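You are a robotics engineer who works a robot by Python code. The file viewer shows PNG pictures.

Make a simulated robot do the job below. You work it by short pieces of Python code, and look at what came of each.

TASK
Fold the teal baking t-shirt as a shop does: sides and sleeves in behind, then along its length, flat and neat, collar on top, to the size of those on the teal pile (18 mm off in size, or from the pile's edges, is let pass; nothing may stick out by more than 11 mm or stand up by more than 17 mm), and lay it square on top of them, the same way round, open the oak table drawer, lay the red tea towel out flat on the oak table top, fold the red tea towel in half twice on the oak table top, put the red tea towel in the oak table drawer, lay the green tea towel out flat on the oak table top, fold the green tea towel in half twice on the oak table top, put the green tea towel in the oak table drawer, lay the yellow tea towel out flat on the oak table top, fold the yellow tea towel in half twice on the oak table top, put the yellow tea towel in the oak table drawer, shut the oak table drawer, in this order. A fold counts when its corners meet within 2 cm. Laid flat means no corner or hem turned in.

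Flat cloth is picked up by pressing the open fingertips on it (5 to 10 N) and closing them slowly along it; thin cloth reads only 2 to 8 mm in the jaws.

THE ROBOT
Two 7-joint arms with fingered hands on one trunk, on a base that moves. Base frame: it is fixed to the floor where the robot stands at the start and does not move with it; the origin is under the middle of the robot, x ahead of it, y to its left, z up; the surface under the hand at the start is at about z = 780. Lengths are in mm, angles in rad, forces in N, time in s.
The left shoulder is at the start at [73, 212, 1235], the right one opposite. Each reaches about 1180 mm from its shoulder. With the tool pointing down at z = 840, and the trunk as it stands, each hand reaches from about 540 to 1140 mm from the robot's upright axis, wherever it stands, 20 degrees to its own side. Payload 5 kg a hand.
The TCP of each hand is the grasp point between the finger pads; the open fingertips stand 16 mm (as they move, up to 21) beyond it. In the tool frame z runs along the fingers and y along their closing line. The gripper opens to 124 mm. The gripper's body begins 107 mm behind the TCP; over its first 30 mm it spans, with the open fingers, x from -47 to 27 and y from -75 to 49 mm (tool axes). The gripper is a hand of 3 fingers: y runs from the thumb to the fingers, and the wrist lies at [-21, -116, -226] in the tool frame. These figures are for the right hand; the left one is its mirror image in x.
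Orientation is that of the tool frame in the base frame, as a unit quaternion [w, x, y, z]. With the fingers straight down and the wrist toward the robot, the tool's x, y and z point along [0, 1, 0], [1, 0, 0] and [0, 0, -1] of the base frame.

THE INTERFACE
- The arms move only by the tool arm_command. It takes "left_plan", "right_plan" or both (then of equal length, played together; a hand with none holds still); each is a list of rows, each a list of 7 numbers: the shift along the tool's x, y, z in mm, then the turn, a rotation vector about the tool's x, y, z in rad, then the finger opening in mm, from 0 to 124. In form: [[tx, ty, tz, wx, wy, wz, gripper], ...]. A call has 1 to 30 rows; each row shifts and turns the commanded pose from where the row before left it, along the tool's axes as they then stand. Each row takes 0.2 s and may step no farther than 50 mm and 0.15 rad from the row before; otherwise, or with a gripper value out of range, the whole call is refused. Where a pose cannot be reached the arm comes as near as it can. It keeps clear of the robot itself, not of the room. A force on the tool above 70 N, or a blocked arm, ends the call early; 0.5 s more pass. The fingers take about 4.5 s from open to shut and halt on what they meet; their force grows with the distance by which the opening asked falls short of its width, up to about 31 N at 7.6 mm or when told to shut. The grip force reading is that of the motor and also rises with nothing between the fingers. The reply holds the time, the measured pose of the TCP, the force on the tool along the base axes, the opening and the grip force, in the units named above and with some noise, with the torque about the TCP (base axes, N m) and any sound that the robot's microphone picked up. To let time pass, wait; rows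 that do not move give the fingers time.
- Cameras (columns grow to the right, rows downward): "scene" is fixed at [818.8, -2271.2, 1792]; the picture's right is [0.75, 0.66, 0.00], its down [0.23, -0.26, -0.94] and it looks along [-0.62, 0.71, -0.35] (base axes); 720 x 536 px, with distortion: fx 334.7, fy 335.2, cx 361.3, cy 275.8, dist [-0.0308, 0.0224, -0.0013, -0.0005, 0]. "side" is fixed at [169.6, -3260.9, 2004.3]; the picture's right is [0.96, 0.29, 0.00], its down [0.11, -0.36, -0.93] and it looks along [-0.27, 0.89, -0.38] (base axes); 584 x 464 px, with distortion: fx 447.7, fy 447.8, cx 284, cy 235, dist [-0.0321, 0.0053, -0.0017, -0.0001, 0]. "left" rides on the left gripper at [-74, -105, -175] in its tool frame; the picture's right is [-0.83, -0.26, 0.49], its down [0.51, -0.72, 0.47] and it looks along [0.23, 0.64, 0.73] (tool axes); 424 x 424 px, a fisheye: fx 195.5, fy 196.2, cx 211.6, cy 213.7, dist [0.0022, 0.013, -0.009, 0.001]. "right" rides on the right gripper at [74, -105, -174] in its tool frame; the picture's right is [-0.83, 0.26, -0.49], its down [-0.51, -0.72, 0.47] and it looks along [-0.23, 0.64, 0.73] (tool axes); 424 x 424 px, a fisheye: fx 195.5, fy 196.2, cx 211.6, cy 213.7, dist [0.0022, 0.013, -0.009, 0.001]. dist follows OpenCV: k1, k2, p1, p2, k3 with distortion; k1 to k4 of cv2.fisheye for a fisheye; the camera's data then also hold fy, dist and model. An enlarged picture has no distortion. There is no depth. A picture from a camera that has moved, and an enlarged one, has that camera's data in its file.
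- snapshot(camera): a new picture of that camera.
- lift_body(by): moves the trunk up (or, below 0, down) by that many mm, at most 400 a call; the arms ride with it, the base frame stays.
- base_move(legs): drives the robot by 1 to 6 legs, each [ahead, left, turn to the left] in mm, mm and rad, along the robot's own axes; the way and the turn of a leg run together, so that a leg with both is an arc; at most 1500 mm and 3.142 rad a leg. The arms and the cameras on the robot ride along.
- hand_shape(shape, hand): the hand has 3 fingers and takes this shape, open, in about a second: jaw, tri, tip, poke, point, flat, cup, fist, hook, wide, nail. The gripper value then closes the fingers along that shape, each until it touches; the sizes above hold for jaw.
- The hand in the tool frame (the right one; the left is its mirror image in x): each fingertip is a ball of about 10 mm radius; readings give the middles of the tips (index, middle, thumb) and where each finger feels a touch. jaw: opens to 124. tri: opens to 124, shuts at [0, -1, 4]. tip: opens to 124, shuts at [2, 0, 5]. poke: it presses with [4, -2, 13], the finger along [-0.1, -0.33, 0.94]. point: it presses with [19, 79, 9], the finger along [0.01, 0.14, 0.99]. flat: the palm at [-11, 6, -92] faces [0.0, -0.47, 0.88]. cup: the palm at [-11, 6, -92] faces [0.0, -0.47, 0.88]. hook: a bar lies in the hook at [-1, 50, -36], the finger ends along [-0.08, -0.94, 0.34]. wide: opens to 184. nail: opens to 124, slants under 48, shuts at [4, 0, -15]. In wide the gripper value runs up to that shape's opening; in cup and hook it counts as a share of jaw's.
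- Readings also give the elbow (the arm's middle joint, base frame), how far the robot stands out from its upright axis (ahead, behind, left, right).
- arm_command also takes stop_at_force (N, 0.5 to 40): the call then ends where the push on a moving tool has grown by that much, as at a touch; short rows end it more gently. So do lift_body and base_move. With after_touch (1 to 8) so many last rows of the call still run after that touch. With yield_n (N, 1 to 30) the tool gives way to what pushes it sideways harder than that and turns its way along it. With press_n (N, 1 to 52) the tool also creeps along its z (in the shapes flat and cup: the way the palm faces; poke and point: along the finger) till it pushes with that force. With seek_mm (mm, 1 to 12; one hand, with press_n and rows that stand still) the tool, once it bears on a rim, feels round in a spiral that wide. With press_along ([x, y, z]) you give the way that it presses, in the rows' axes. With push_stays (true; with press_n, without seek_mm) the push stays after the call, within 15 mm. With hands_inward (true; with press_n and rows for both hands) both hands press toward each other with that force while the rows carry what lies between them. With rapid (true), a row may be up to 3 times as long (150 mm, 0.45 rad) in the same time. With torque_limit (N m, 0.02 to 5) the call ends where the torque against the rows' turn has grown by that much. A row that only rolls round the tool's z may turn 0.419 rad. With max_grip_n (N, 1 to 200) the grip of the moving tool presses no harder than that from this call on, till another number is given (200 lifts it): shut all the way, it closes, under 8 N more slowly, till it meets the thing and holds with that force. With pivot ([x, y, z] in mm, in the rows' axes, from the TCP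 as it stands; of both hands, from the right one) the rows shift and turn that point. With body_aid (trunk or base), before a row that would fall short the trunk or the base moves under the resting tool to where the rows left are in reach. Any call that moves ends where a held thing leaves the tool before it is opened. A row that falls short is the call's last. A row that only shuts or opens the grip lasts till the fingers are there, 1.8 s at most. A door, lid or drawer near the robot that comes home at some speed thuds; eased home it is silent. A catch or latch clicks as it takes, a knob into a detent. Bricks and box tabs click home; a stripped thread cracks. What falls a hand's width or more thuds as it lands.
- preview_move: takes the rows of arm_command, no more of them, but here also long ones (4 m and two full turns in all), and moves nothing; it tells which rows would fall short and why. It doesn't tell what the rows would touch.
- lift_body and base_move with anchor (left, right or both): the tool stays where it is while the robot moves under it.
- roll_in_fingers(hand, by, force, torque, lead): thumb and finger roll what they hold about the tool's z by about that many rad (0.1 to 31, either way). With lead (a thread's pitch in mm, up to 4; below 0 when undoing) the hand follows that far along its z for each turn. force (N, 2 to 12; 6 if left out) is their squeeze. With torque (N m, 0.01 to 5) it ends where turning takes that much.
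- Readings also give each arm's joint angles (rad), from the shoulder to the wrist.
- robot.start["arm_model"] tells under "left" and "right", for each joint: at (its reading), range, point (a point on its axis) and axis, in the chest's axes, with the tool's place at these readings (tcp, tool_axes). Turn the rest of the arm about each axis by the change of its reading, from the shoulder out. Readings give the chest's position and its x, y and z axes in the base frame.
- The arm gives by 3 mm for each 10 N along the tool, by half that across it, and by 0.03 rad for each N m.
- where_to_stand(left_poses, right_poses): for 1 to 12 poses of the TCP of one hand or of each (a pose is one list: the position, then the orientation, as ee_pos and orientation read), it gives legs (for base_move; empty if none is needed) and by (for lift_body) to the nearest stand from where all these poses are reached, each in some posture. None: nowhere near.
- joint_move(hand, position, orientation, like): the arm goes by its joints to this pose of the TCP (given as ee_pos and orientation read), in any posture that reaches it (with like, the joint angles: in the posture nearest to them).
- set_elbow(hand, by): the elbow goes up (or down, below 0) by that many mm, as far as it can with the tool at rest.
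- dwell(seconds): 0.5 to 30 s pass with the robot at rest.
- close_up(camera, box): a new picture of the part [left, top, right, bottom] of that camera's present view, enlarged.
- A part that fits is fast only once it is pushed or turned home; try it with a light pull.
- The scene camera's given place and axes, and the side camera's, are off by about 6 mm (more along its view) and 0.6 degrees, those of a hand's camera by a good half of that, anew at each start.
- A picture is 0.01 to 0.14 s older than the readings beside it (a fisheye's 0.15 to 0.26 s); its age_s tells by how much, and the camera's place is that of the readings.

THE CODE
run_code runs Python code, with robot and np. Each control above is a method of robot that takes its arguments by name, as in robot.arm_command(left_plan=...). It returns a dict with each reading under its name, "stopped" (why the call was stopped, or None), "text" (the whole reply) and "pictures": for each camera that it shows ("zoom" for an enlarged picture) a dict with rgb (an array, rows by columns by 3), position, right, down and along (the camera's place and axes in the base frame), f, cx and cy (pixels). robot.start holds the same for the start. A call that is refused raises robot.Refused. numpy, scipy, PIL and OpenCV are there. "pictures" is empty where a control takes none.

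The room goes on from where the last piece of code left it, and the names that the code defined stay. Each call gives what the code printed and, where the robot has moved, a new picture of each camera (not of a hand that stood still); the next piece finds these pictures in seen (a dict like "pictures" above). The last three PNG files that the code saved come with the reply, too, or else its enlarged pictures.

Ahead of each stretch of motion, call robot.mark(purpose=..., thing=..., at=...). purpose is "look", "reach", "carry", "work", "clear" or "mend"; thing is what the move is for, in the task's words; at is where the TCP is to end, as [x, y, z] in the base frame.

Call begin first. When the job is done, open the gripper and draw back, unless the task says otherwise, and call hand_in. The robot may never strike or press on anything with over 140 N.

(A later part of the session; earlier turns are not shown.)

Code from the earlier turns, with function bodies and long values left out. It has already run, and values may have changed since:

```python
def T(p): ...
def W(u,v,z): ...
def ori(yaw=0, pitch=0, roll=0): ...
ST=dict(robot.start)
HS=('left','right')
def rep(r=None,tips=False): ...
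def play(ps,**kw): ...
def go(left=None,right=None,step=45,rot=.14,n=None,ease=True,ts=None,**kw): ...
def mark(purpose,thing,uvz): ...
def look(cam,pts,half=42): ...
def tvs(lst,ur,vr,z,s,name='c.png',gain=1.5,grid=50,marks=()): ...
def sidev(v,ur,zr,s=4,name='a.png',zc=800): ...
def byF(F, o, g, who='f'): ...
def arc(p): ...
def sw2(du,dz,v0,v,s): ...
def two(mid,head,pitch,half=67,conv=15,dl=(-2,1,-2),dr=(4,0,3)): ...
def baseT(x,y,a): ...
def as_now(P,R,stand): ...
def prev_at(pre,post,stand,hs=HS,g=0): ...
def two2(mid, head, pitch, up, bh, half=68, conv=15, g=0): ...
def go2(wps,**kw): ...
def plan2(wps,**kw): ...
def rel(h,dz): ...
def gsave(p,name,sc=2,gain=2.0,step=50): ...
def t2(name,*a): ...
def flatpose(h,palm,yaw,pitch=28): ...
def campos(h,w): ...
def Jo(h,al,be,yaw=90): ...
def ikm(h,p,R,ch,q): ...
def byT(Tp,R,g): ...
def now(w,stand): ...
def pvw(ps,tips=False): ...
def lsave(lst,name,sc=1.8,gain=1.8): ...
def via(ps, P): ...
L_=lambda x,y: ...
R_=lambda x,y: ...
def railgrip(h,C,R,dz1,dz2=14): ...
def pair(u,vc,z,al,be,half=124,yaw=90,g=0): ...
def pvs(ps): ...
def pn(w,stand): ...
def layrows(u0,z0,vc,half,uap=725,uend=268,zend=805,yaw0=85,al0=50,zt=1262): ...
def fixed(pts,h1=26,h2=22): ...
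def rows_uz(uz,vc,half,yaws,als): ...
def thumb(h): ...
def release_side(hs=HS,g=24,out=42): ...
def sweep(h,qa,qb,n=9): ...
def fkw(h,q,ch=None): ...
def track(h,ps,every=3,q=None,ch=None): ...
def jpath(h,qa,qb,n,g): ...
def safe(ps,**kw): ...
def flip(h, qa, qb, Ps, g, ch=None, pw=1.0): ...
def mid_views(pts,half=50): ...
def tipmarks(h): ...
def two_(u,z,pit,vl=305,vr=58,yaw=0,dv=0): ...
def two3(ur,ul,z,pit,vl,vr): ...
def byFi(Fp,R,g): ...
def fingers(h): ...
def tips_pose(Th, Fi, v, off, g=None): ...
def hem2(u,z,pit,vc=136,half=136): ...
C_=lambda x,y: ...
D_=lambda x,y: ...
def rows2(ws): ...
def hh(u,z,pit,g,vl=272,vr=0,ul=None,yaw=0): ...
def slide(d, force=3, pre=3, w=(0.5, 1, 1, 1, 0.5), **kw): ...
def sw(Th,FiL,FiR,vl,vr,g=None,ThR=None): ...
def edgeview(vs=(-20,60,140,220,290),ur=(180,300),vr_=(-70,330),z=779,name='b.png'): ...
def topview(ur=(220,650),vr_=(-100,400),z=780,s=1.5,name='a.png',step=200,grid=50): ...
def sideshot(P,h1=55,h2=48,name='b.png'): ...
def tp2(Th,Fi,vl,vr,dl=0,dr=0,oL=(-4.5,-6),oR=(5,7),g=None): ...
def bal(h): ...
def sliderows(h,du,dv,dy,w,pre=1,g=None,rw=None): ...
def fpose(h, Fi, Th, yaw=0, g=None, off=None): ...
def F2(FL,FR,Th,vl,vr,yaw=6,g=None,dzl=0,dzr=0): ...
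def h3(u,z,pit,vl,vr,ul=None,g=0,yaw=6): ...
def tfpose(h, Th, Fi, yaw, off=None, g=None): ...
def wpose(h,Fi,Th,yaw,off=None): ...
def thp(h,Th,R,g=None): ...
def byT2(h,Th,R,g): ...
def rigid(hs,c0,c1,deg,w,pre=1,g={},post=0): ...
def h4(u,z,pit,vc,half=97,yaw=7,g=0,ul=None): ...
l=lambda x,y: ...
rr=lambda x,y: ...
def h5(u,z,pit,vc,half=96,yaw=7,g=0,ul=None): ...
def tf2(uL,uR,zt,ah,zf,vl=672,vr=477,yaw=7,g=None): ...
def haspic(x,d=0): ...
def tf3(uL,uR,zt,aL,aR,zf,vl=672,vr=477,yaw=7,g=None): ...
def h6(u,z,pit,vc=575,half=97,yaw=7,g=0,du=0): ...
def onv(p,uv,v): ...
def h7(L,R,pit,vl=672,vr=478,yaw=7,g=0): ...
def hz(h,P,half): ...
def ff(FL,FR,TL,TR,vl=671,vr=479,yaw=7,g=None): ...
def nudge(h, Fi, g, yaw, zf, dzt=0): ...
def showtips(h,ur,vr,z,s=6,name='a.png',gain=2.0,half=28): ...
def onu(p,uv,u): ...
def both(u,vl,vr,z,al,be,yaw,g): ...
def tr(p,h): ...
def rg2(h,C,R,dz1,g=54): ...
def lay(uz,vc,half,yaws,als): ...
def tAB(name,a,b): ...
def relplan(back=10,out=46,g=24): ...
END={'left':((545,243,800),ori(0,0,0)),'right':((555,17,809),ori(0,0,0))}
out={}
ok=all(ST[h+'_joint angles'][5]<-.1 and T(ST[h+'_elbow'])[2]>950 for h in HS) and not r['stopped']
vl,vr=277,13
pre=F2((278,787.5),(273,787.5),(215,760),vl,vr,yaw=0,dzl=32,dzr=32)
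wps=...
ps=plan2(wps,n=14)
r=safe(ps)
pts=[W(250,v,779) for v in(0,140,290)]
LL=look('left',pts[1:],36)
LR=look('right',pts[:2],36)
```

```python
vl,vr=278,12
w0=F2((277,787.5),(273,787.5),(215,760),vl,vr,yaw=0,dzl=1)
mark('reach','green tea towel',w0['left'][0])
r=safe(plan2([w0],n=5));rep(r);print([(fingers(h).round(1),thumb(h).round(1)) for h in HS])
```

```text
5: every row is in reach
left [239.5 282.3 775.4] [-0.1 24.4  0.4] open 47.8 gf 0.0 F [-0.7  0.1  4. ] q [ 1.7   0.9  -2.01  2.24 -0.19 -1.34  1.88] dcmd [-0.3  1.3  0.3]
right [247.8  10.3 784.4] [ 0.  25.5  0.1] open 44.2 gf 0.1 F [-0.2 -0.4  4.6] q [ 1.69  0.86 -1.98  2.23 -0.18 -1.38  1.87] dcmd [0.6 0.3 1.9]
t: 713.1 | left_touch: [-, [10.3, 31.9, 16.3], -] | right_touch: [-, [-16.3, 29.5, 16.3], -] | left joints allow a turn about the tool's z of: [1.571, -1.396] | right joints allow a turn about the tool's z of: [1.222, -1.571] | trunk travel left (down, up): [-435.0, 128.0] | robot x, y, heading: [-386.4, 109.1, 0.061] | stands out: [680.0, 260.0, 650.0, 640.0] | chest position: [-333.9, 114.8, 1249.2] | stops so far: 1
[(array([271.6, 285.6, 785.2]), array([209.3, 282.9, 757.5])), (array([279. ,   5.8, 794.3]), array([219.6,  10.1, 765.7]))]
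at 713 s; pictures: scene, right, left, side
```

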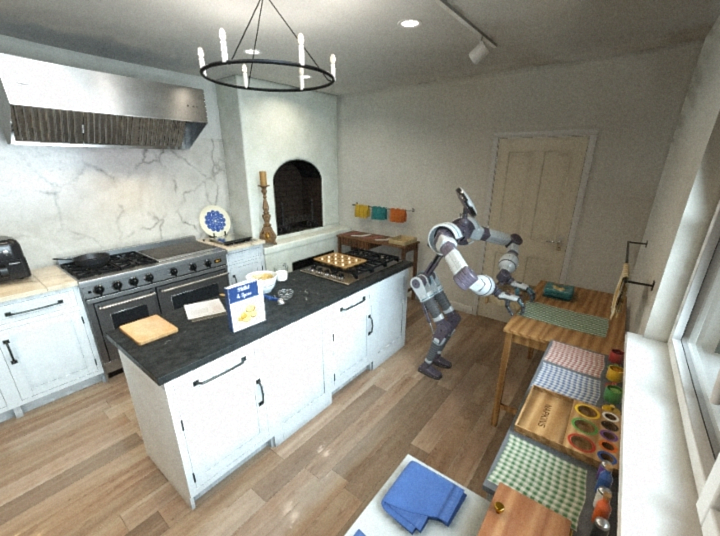

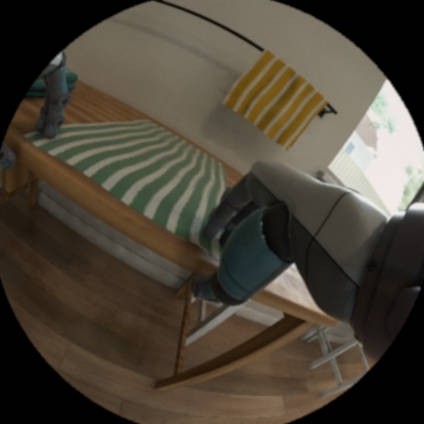

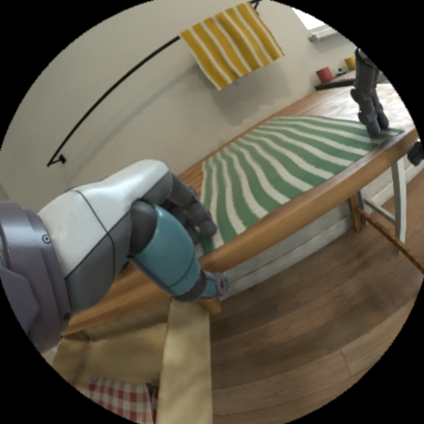

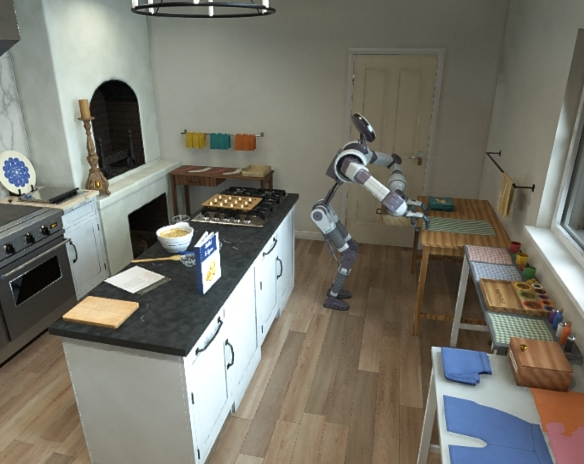

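```python
def rowsof(ws): return {h:[(W(*w[h][0]),w[h][1] if np.shape(w[h][1])==(3,3) else ori(*w[h][1]),w[h][2]) for w in ws] for h in HS}
def dragrows(uL,uR,z,vl,vr,yaw,n=10,dzl=1,dzr=0,uend=236,dvl=0,dvr=0):
    return rowsof([F2((uL+(uend-uL)*s,z),(uR+(uend-uR)*s,z),(215,760),vl+dvl*s,vr+dvr*s,yaw=yaw,dzl=dzl,dzr=dzr) for s in np.arange(1,n+1)/n])
mark('work','green tea towel',(220,281,776))
ps=dragrows(277,273,787.5,vl,vr,0)
r=safe(ps);rep(r);print([(fingers(h).round(1),thumb(h).round(1)) for h in HS])
a=hz('left',(215,285,775),40);b=hz('right',(222,8,785),40);lsave([a,b],'a.png',2,1.8)
A,B=sideshot((230,140,780),26,24)
```

```text
10: every row is in reach
left [216.9 282.3 772.3] [-0.5 52.6  0.2] open 18.6 gf 5.1 F [ 0.5 -0.8  1.5] q [ 1.5   0.84 -2.11  2.13 -0.88 -1.63  2.06] dcmd [-0.8  1.3 -1.5]
right [227.7  10.5 782.5] [ 0.5 52.3 -0.4] open 19.5 gf 7.4 F [ 1.5 -0.5  3.5] q [ 1.51  0.8  -2.08  2.14 -0.83 -1.64  2.02] dcmd [0.5 0.5 1.2]
t: 715.6 | left joints allow a turn about the tool's z of: [5.061, -3.316] | right joints allow a turn about the tool's z of: [3.142, -5.061] | trunk travel left (down, up): [-435.0, 128.0] | robot x, y, heading: [-386.4, 109.1, 0.061] | stands out: [640.0, 260.0, 640.0, 620.0] | chest position: [-333.7, 114.7, 1250.6] | stops so far: 1
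[(array([231.4, 286. , 784.8]), array([210.4, 282.1, 758.6])), (array([240.5,   6.6, 793.5]), array([221.3,  11.9, 771.4]))]
at 716 s; pictures: scene, right, left, side, a.png, b.png
```

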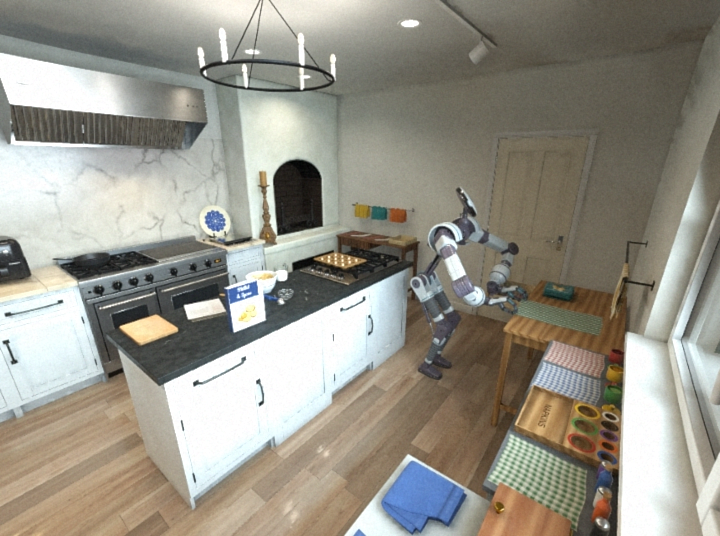

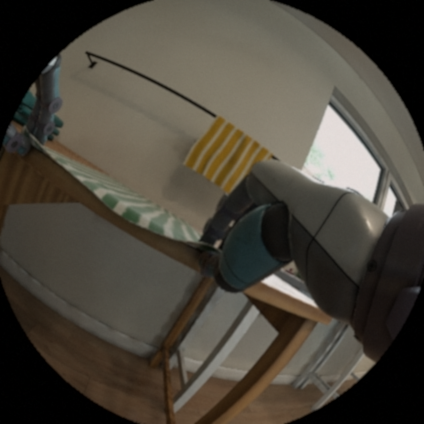

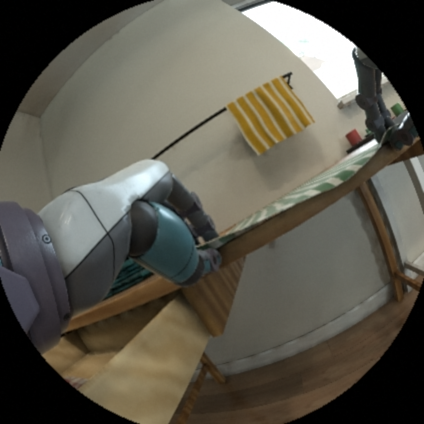

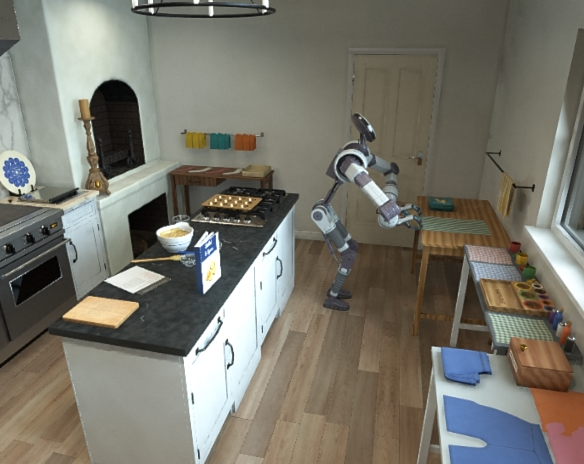

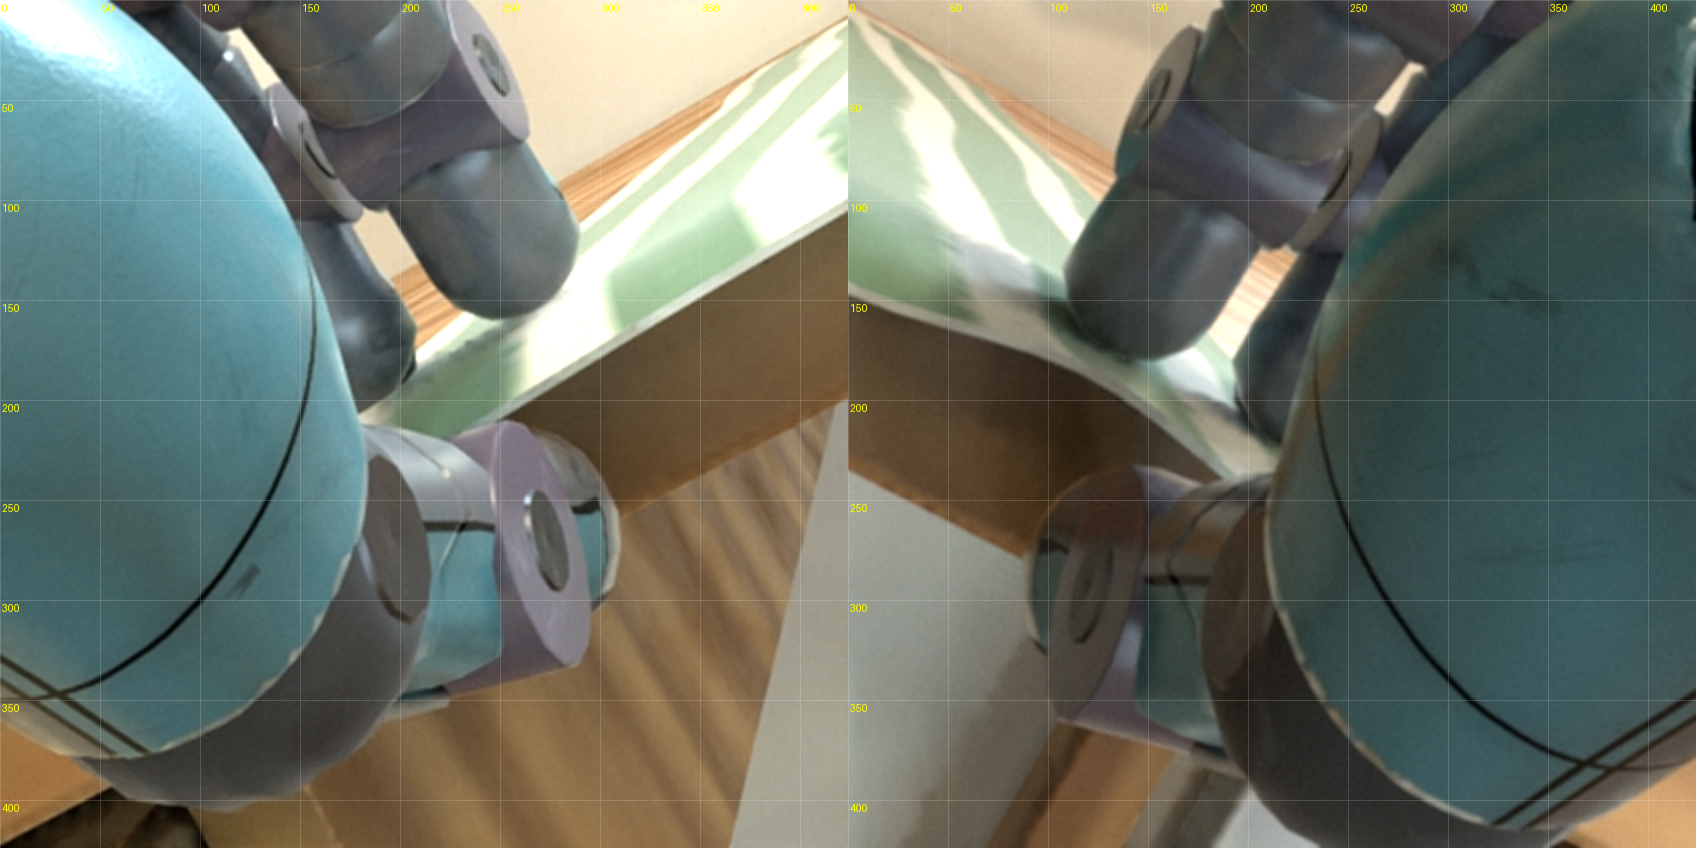

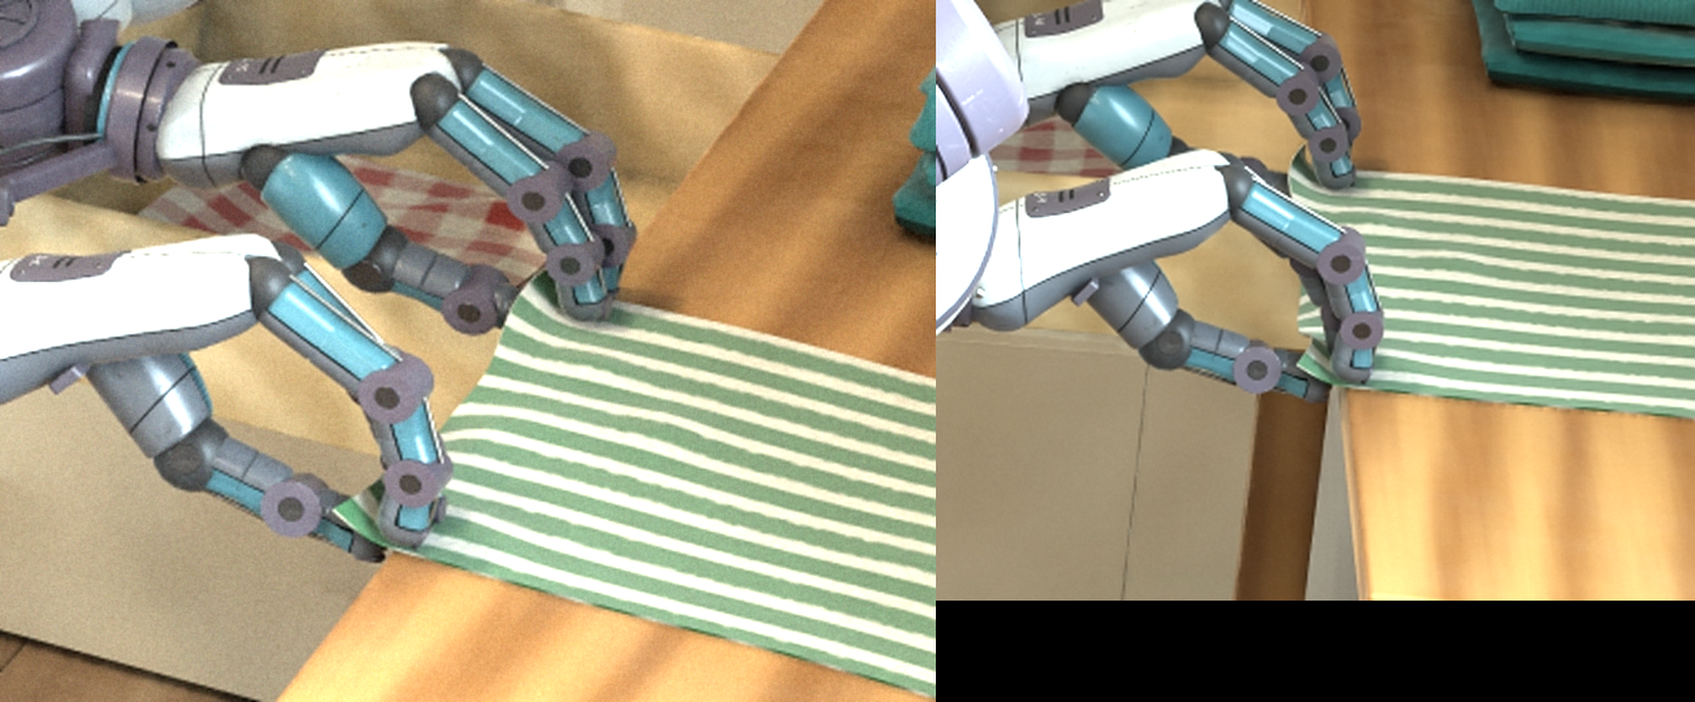

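```python
def closerows(vl,vr,yaw,dz=0,dzl=1):
    ws=[F2((232,789+dz),(232,789+dz),(215,765+dz),vl,vr,yaw=yaw,g=7,dzl=dzl),F2((229,790+dz),(229,790+dz),(215,769+dz),vl,vr,yaw=yaw,g=2,dzl=dzl),F2((227,791+dz),(227,791+dz),(214,772+dz),vl,vr,yaw=yaw,g=0,dzl=dzl),F2((225,792+dz),(225,792+dz),(213,774+dz),vl,vr,yaw=yaw,g=0,dzl=dzl),F2((224,797+dz),(224,797+dz),(212,779+dz),vl,vr,yaw=yaw,g=0,dzl=dzl)]
    return rowsof(ws+[ws[-1]]*2)
r=safe(closerows(vl,vr,0),max_grip_n=16);rep(r)
a=hz('left',(212,285,788),36);b=hz('right',(222,8,796),36);lsave([a,b],'a.png',2,1.8)
A,B=sideshot((230,140,790),26,24)
```

```text
7: every row is in reach
left [209.9 282.5 785.5] [-0.9 56.6  0.7] open 6.6 gf 15.7 F [ 0.4 -0.1 -0.4] q [ 1.46  0.85 -2.09  2.14 -0.97 -1.66  2.04] dcmd [-0.1  1.5 -2.3]
right [220.3   9.5 796.2] [ 0.2 56.1 -0.2] open 4.3 gf 16.0 F [ 0.4 -0.5  0.2] q [ 1.48  0.81 -2.07  2.15 -0.92 -1.68  2.  ] dcmd [ 0.8 -0.5  0.9]
t: 718.7 | left_mean force: [0.4, -0.26, -0.26] | right_mean force: [0.37, -0.43, 0.43] | left joints allow a turn about the tool's z of: [4.887, -3.316] | right joints allow a turn about the tool's z of: [3.142, -4.887] | trunk travel left (down, up): [-435.0, 128.0] | robot x, y, heading: [-386.4, 109.1, 0.061] | stands out: [620.0, 260.0, 640.0, 620.0] | chest position: [-333.3, 114.8, 1250.1] | stops so far: 1
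at 719 s; pictures: scene, right, left, side, a.png, b.png
```

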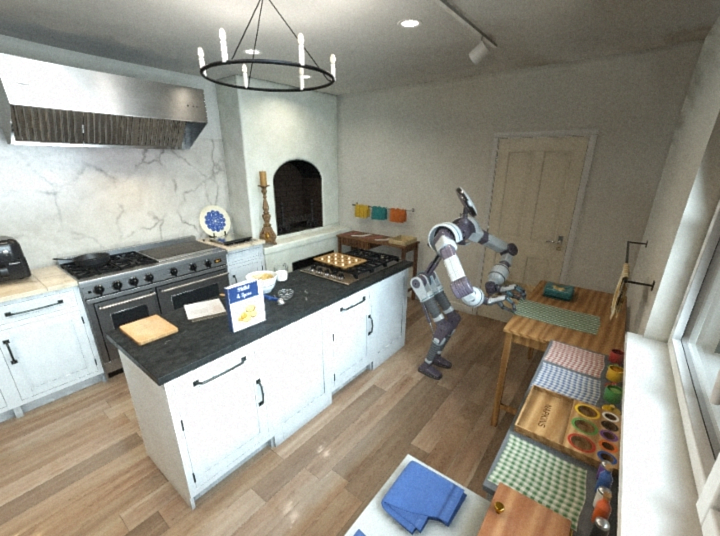

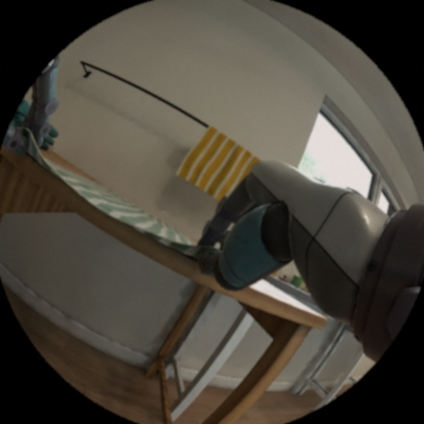

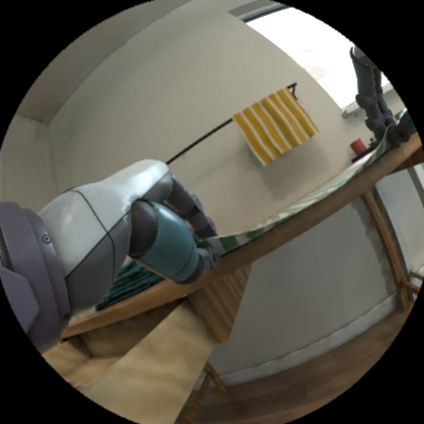

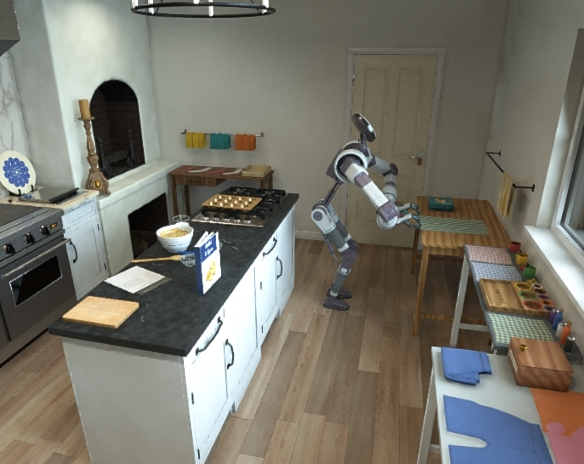

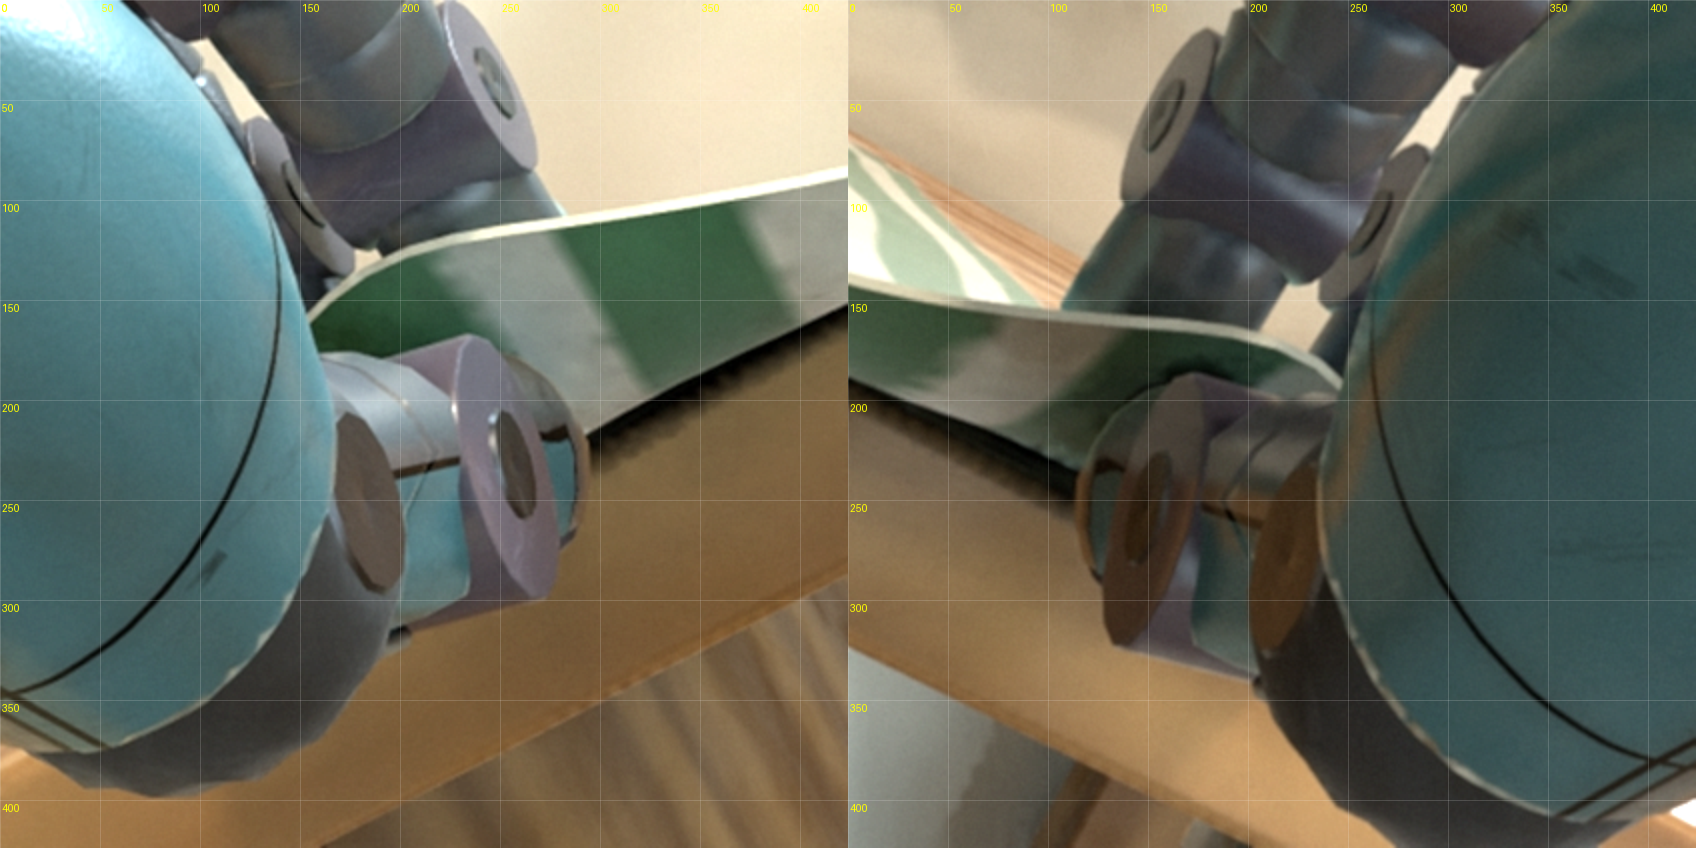

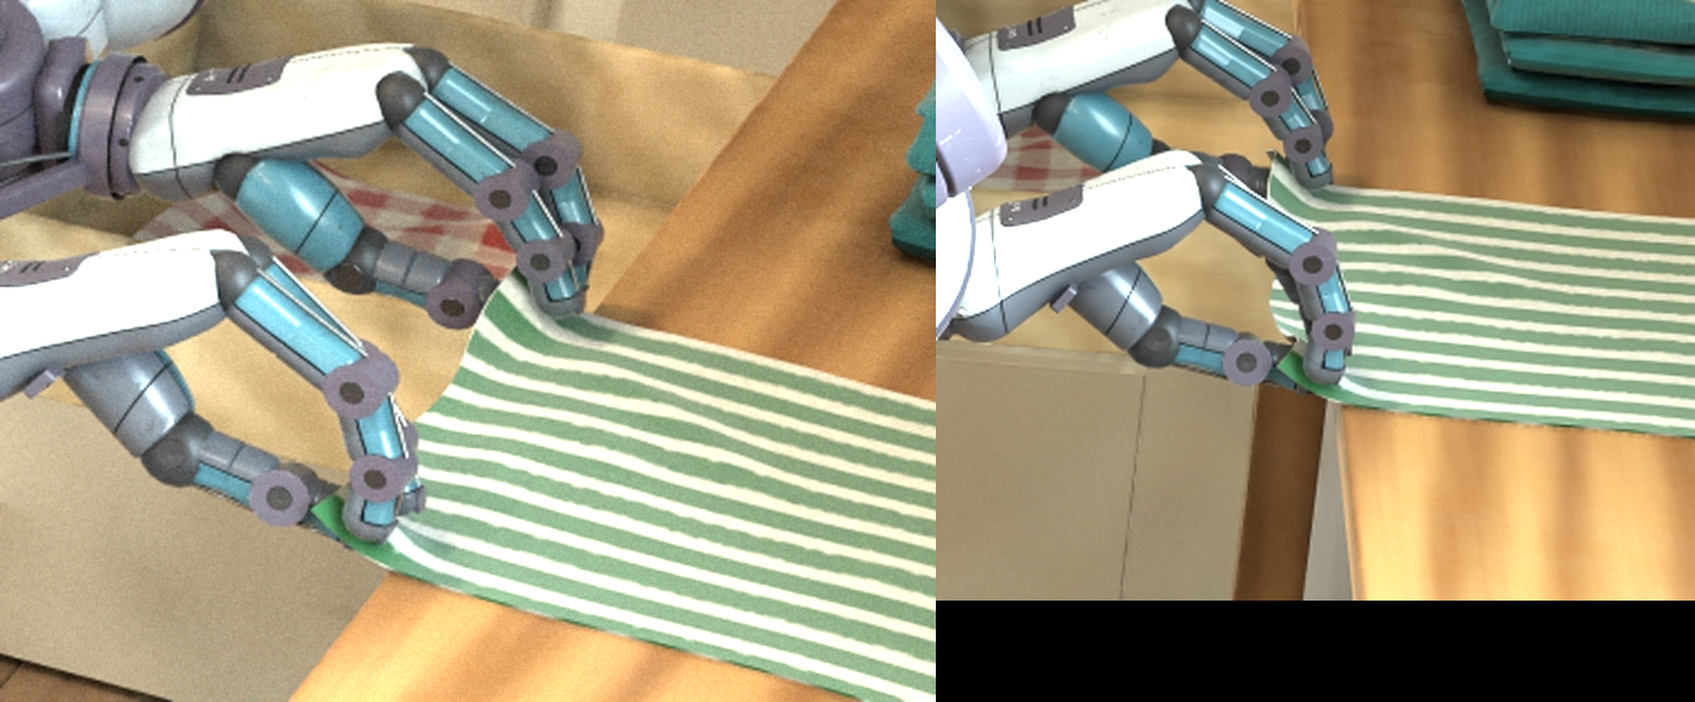

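```python
kw=dict(vl=281.5,vr=9.5)
wps=[hh(213,840,32,0,**kw),hh(216,920,8,0,**kw),hh(226,1015,-10,0,**kw),hh(272,1018,-10,0,**kw)]
ps=plan2(wps,n=17)
for h in HS: track(h,ps[h],5)
mark('work','green tea towel',wps[-1]['left'][0])
r=safe(ps);rep(r)
FX=topview((230,680),(-80,360),779,1.7,'a.png')
A,B=sideshot((400,140,890),52,46)
a=hz('left',(268,281,1025),40);b=hz('right',(277,9,1033),40);lsave([a,b],'c.png',2,1.8)
```

```text
l [209. 281. 830.] [ 0. 35. -0.] [ 1.49  0.98 -1.83  2.36 -0.45 -1.45  1.78] 0 [ -60.  720. 1080.]
    l [211. 282. 905.] [ 0. 11.  0.] [ 1.7   1.01 -1.59  2.43  0.37 -1.42  1.52] 0 [ -40.  730. 1140.]
    l [ 231.  282. 1014.] [  0. -10.  -0.] [ 1.94  0.95 -1.42  2.24  1.12 -1.52  1.27] 0 [  -0.  710. 1220.]
    l [ 268.  282. 1015.] [  0. -10.  -0.] [ 1.96  0.92 -1.43  2.15  1.12 -1.5   1.22] 0 [  10.  700. 1220.]
    r [218.  10. 837.] [ 0. 35. -0.] [ 1.49  0.93 -1.8   2.36 -0.42 -1.49  1.76] 0 [ -40. -440. 1070.]
    r [220.   9. 912.] [ 0. 11.  0.] [ 1.69  0.95 -1.56  2.41  0.4  -1.47  1.52] 0 [ -20. -450. 1140.]
    r [ 240.   10. 1021.] [  0. -10.  -0.] [ 1.94  0.89 -1.39  2.21  1.12 -1.56  1.29] 0 [  20. -430. 1210.]
    r [ 277.   10. 1023.] [  0. -10.  -0.] [ 1.95  0.86 -1.41  2.12  1.12 -1.53  1.24] 0 [  30. -420. 1220.]
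17: every row is in reach
left [ 267.4  282.7 1013.4] [-0.2 -9.8  0.2] open 5.9 gf 16.3 F [-0.5 -0.7 -0.8] q [ 2.15  0.92 -1.67  2.15  1.17 -1.37  1.27] dcmd [-0.1  1.2 -1.6]
right [ 278.4    9.9 1022.9] [  0.1 -10.3  -0.1] open 0.3 gf 16.2 F [ 0.4 -0.5  0.3] q [ 2.12  0.87 -1.61  2.11  1.18 -1.42  1.28] dcmd [1.4 0.4 0.4]
t: 722.6 | left joints allow a turn about the tool's z of: [4.014, -1.92] | right joints allow a turn about the tool's z of: [2.269, -4.014] | trunk travel left (down, up): [-435.0, 128.0] | robot x, y, heading: [-386.4, 109.1, 0.061] | stands out: [720.0, 260.0, 650.0, 630.0] | chest position: [-333.2, 114.8, 1250.4] | stops so far: 1
at 723 s; pictures: scene, right, left, side, a.png, b.png, c.png
```

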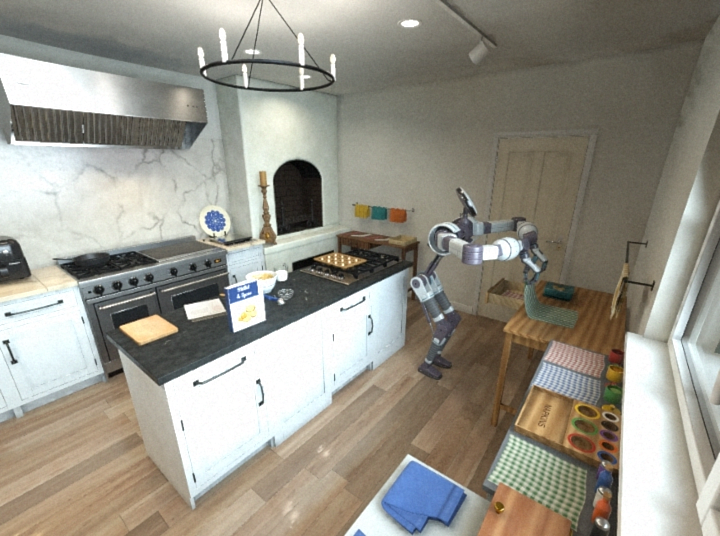

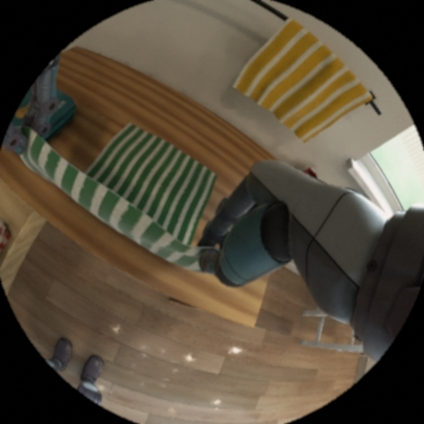

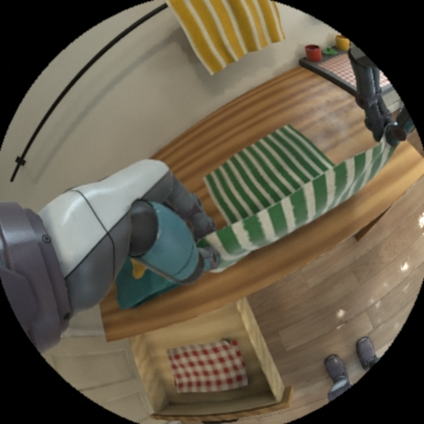

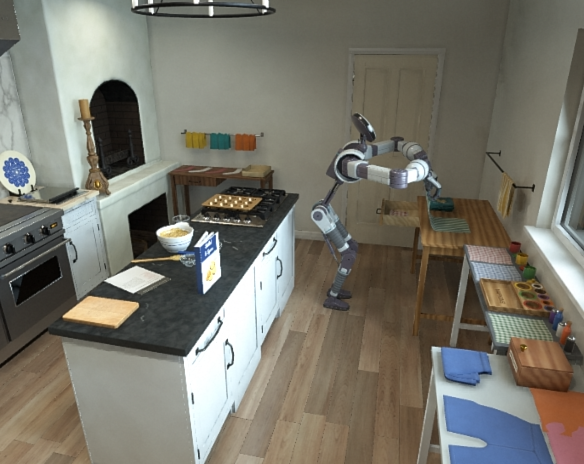

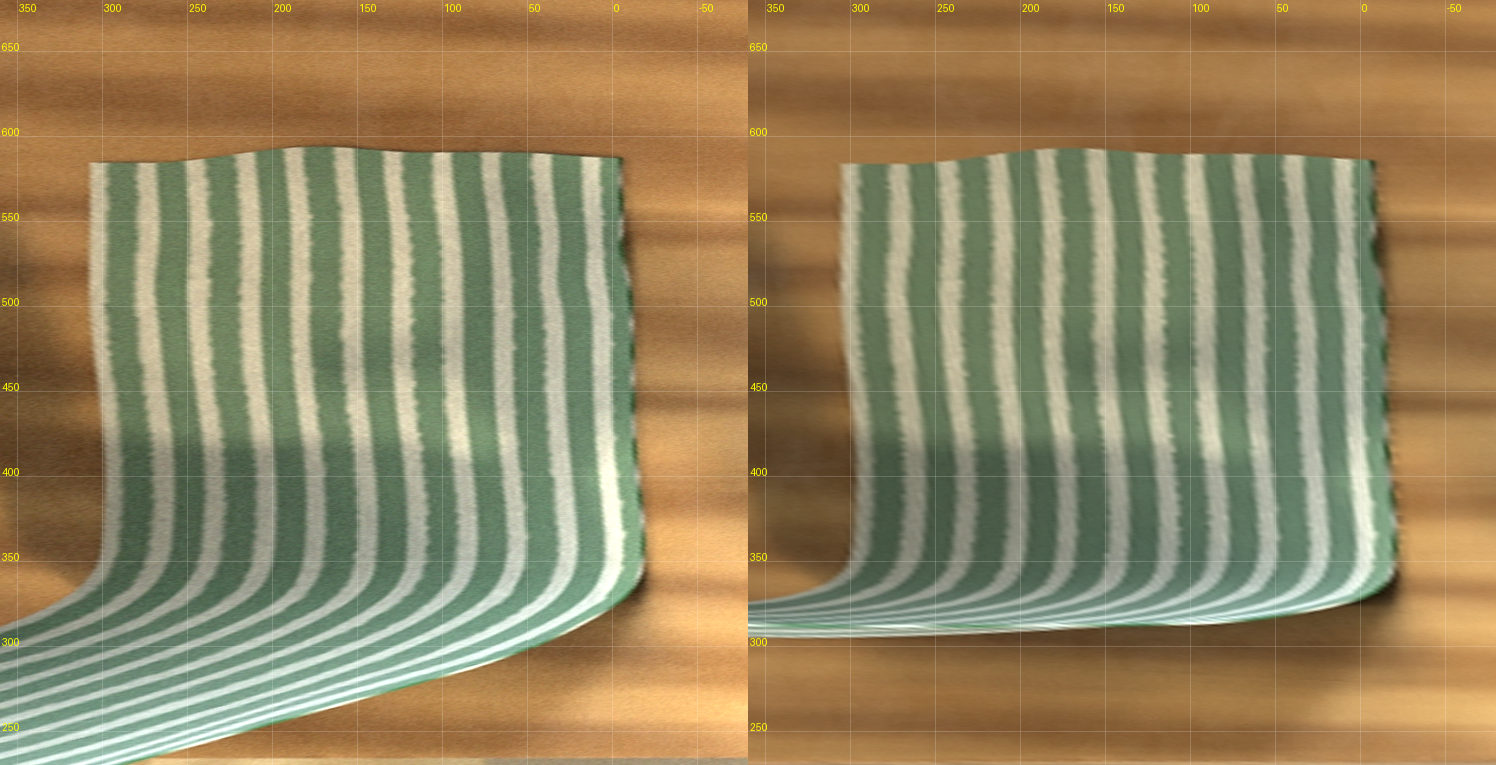

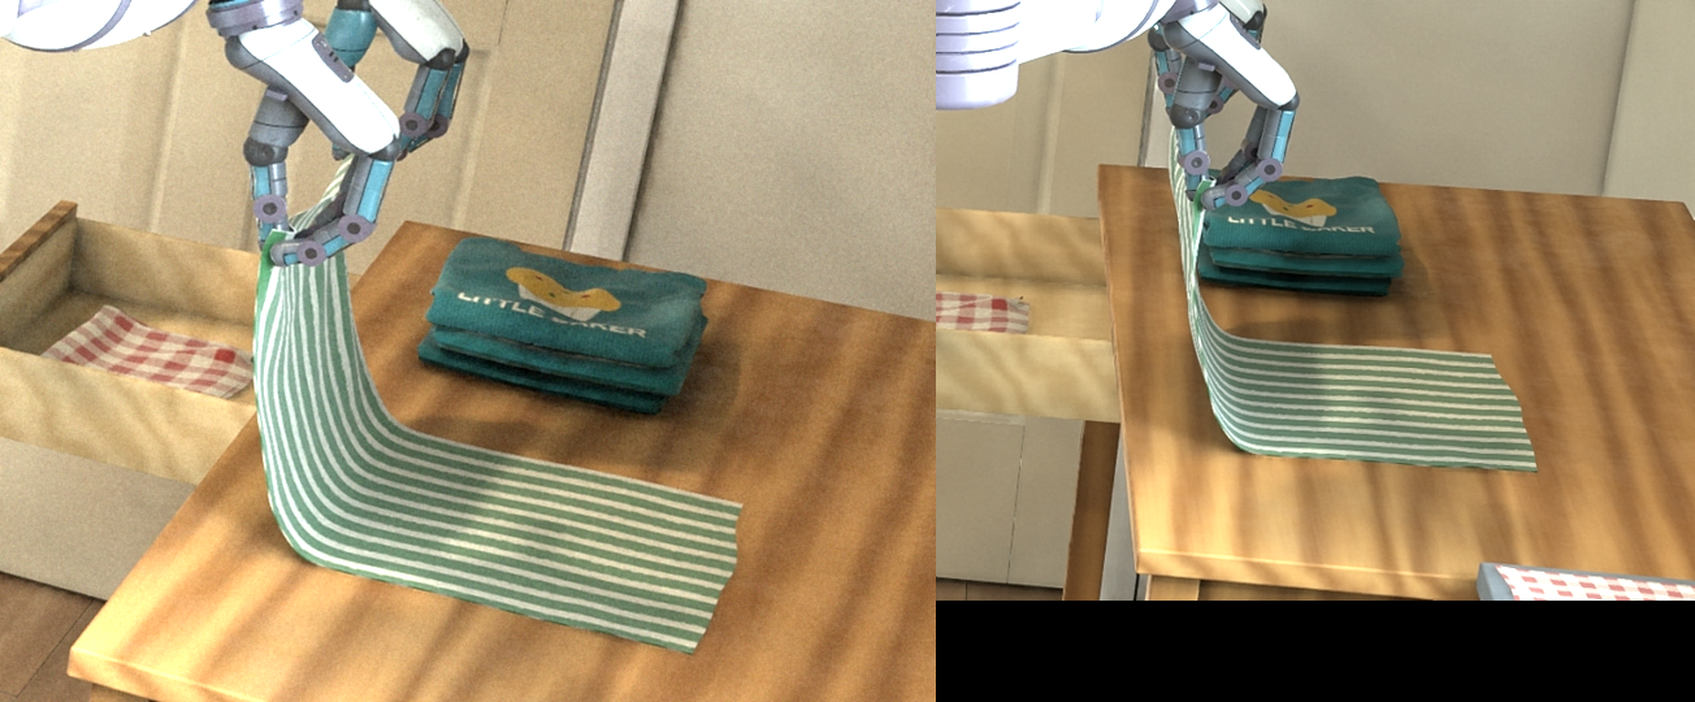

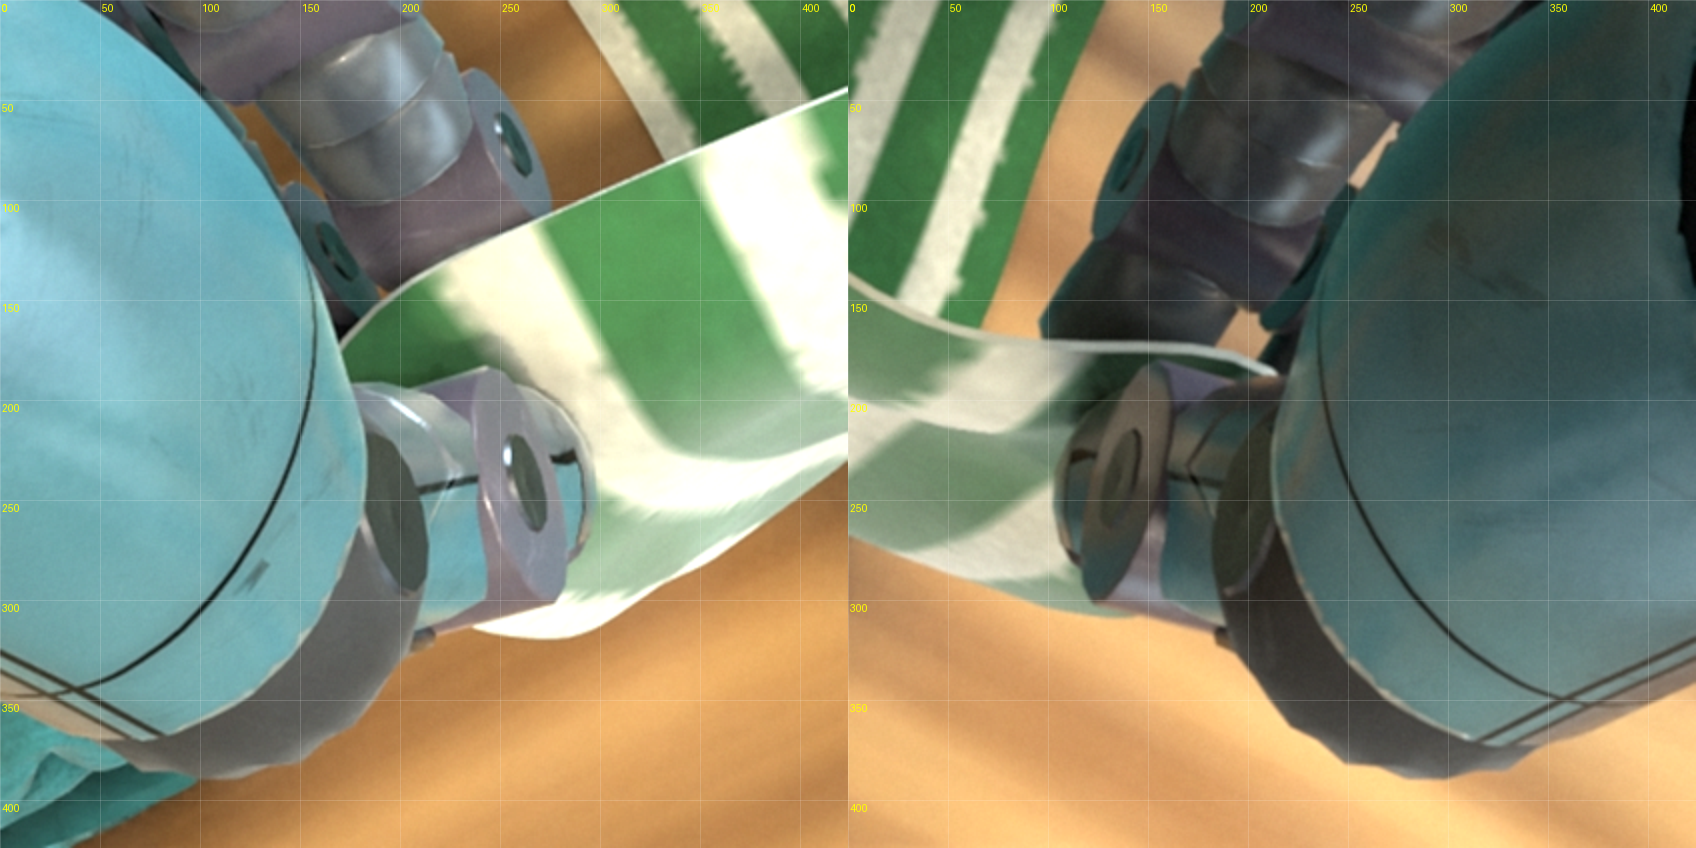

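```python
kw=dict(vl=286.5,vr=14.5)
wps=[hh(350,998,-15,0,vl=283,vr=11),hh(432,925,-19,0,ul=428,vl=285,vr=13),hh(498,858,-20,0,ul=491,**kw),hh(540,818,-20,0,ul=532,**kw)]
ps=plan2(wps,n=13)
mark('work','green tea towel',(550,287,800))
r=safe(ps);rep(r)
FX=topview((280,640),(-80,360),781,1.8,'a.png')
A,B=sideshot((520,140,800),28,26)
a=hz('left',(555,290,800),45);b=hz('right',(565,9,805),45);lsave([a,b],'c.png',2,1.8)
```

```text
13: every row is in reach
left [526.9 287.4 814. ] [  0.  -20.    0.1] open 5.9 gf 16.1 F [-0.1  0.  -0.4] q [ 1.89  0.47 -1.7   1.09  1.34 -1.1   0.7 ] dcmd [-0.6  0.9 -1. ]
right [545.4  14.7 821.6] [ -0.1 -20.1   0. ] open 0.3 gf 15.8 F [ 0.4 -0.6  0.3] q [ 1.87  0.4  -1.64  1.    1.32 -1.14  0.68] dcmd [ 0.4  0.2 -0.9]
t: 726.4 | left joints allow a turn about the tool's z of: [1.222, -1.396] | right joints allow a turn about the tool's z of: [1.222, -1.047] | trunk travel left (down, up): [-435.0, 128.0] | robot x, y, heading: [-386.4, 109.1, 0.061] | stands out: [1010.0, 260.0, 480.0, 450.0] | chest position: [-333.4, 114.8, 1250.1] | stops so far: 1
at 726 s; pictures: scene, right, left, side, a.png, b.png, c.png
```

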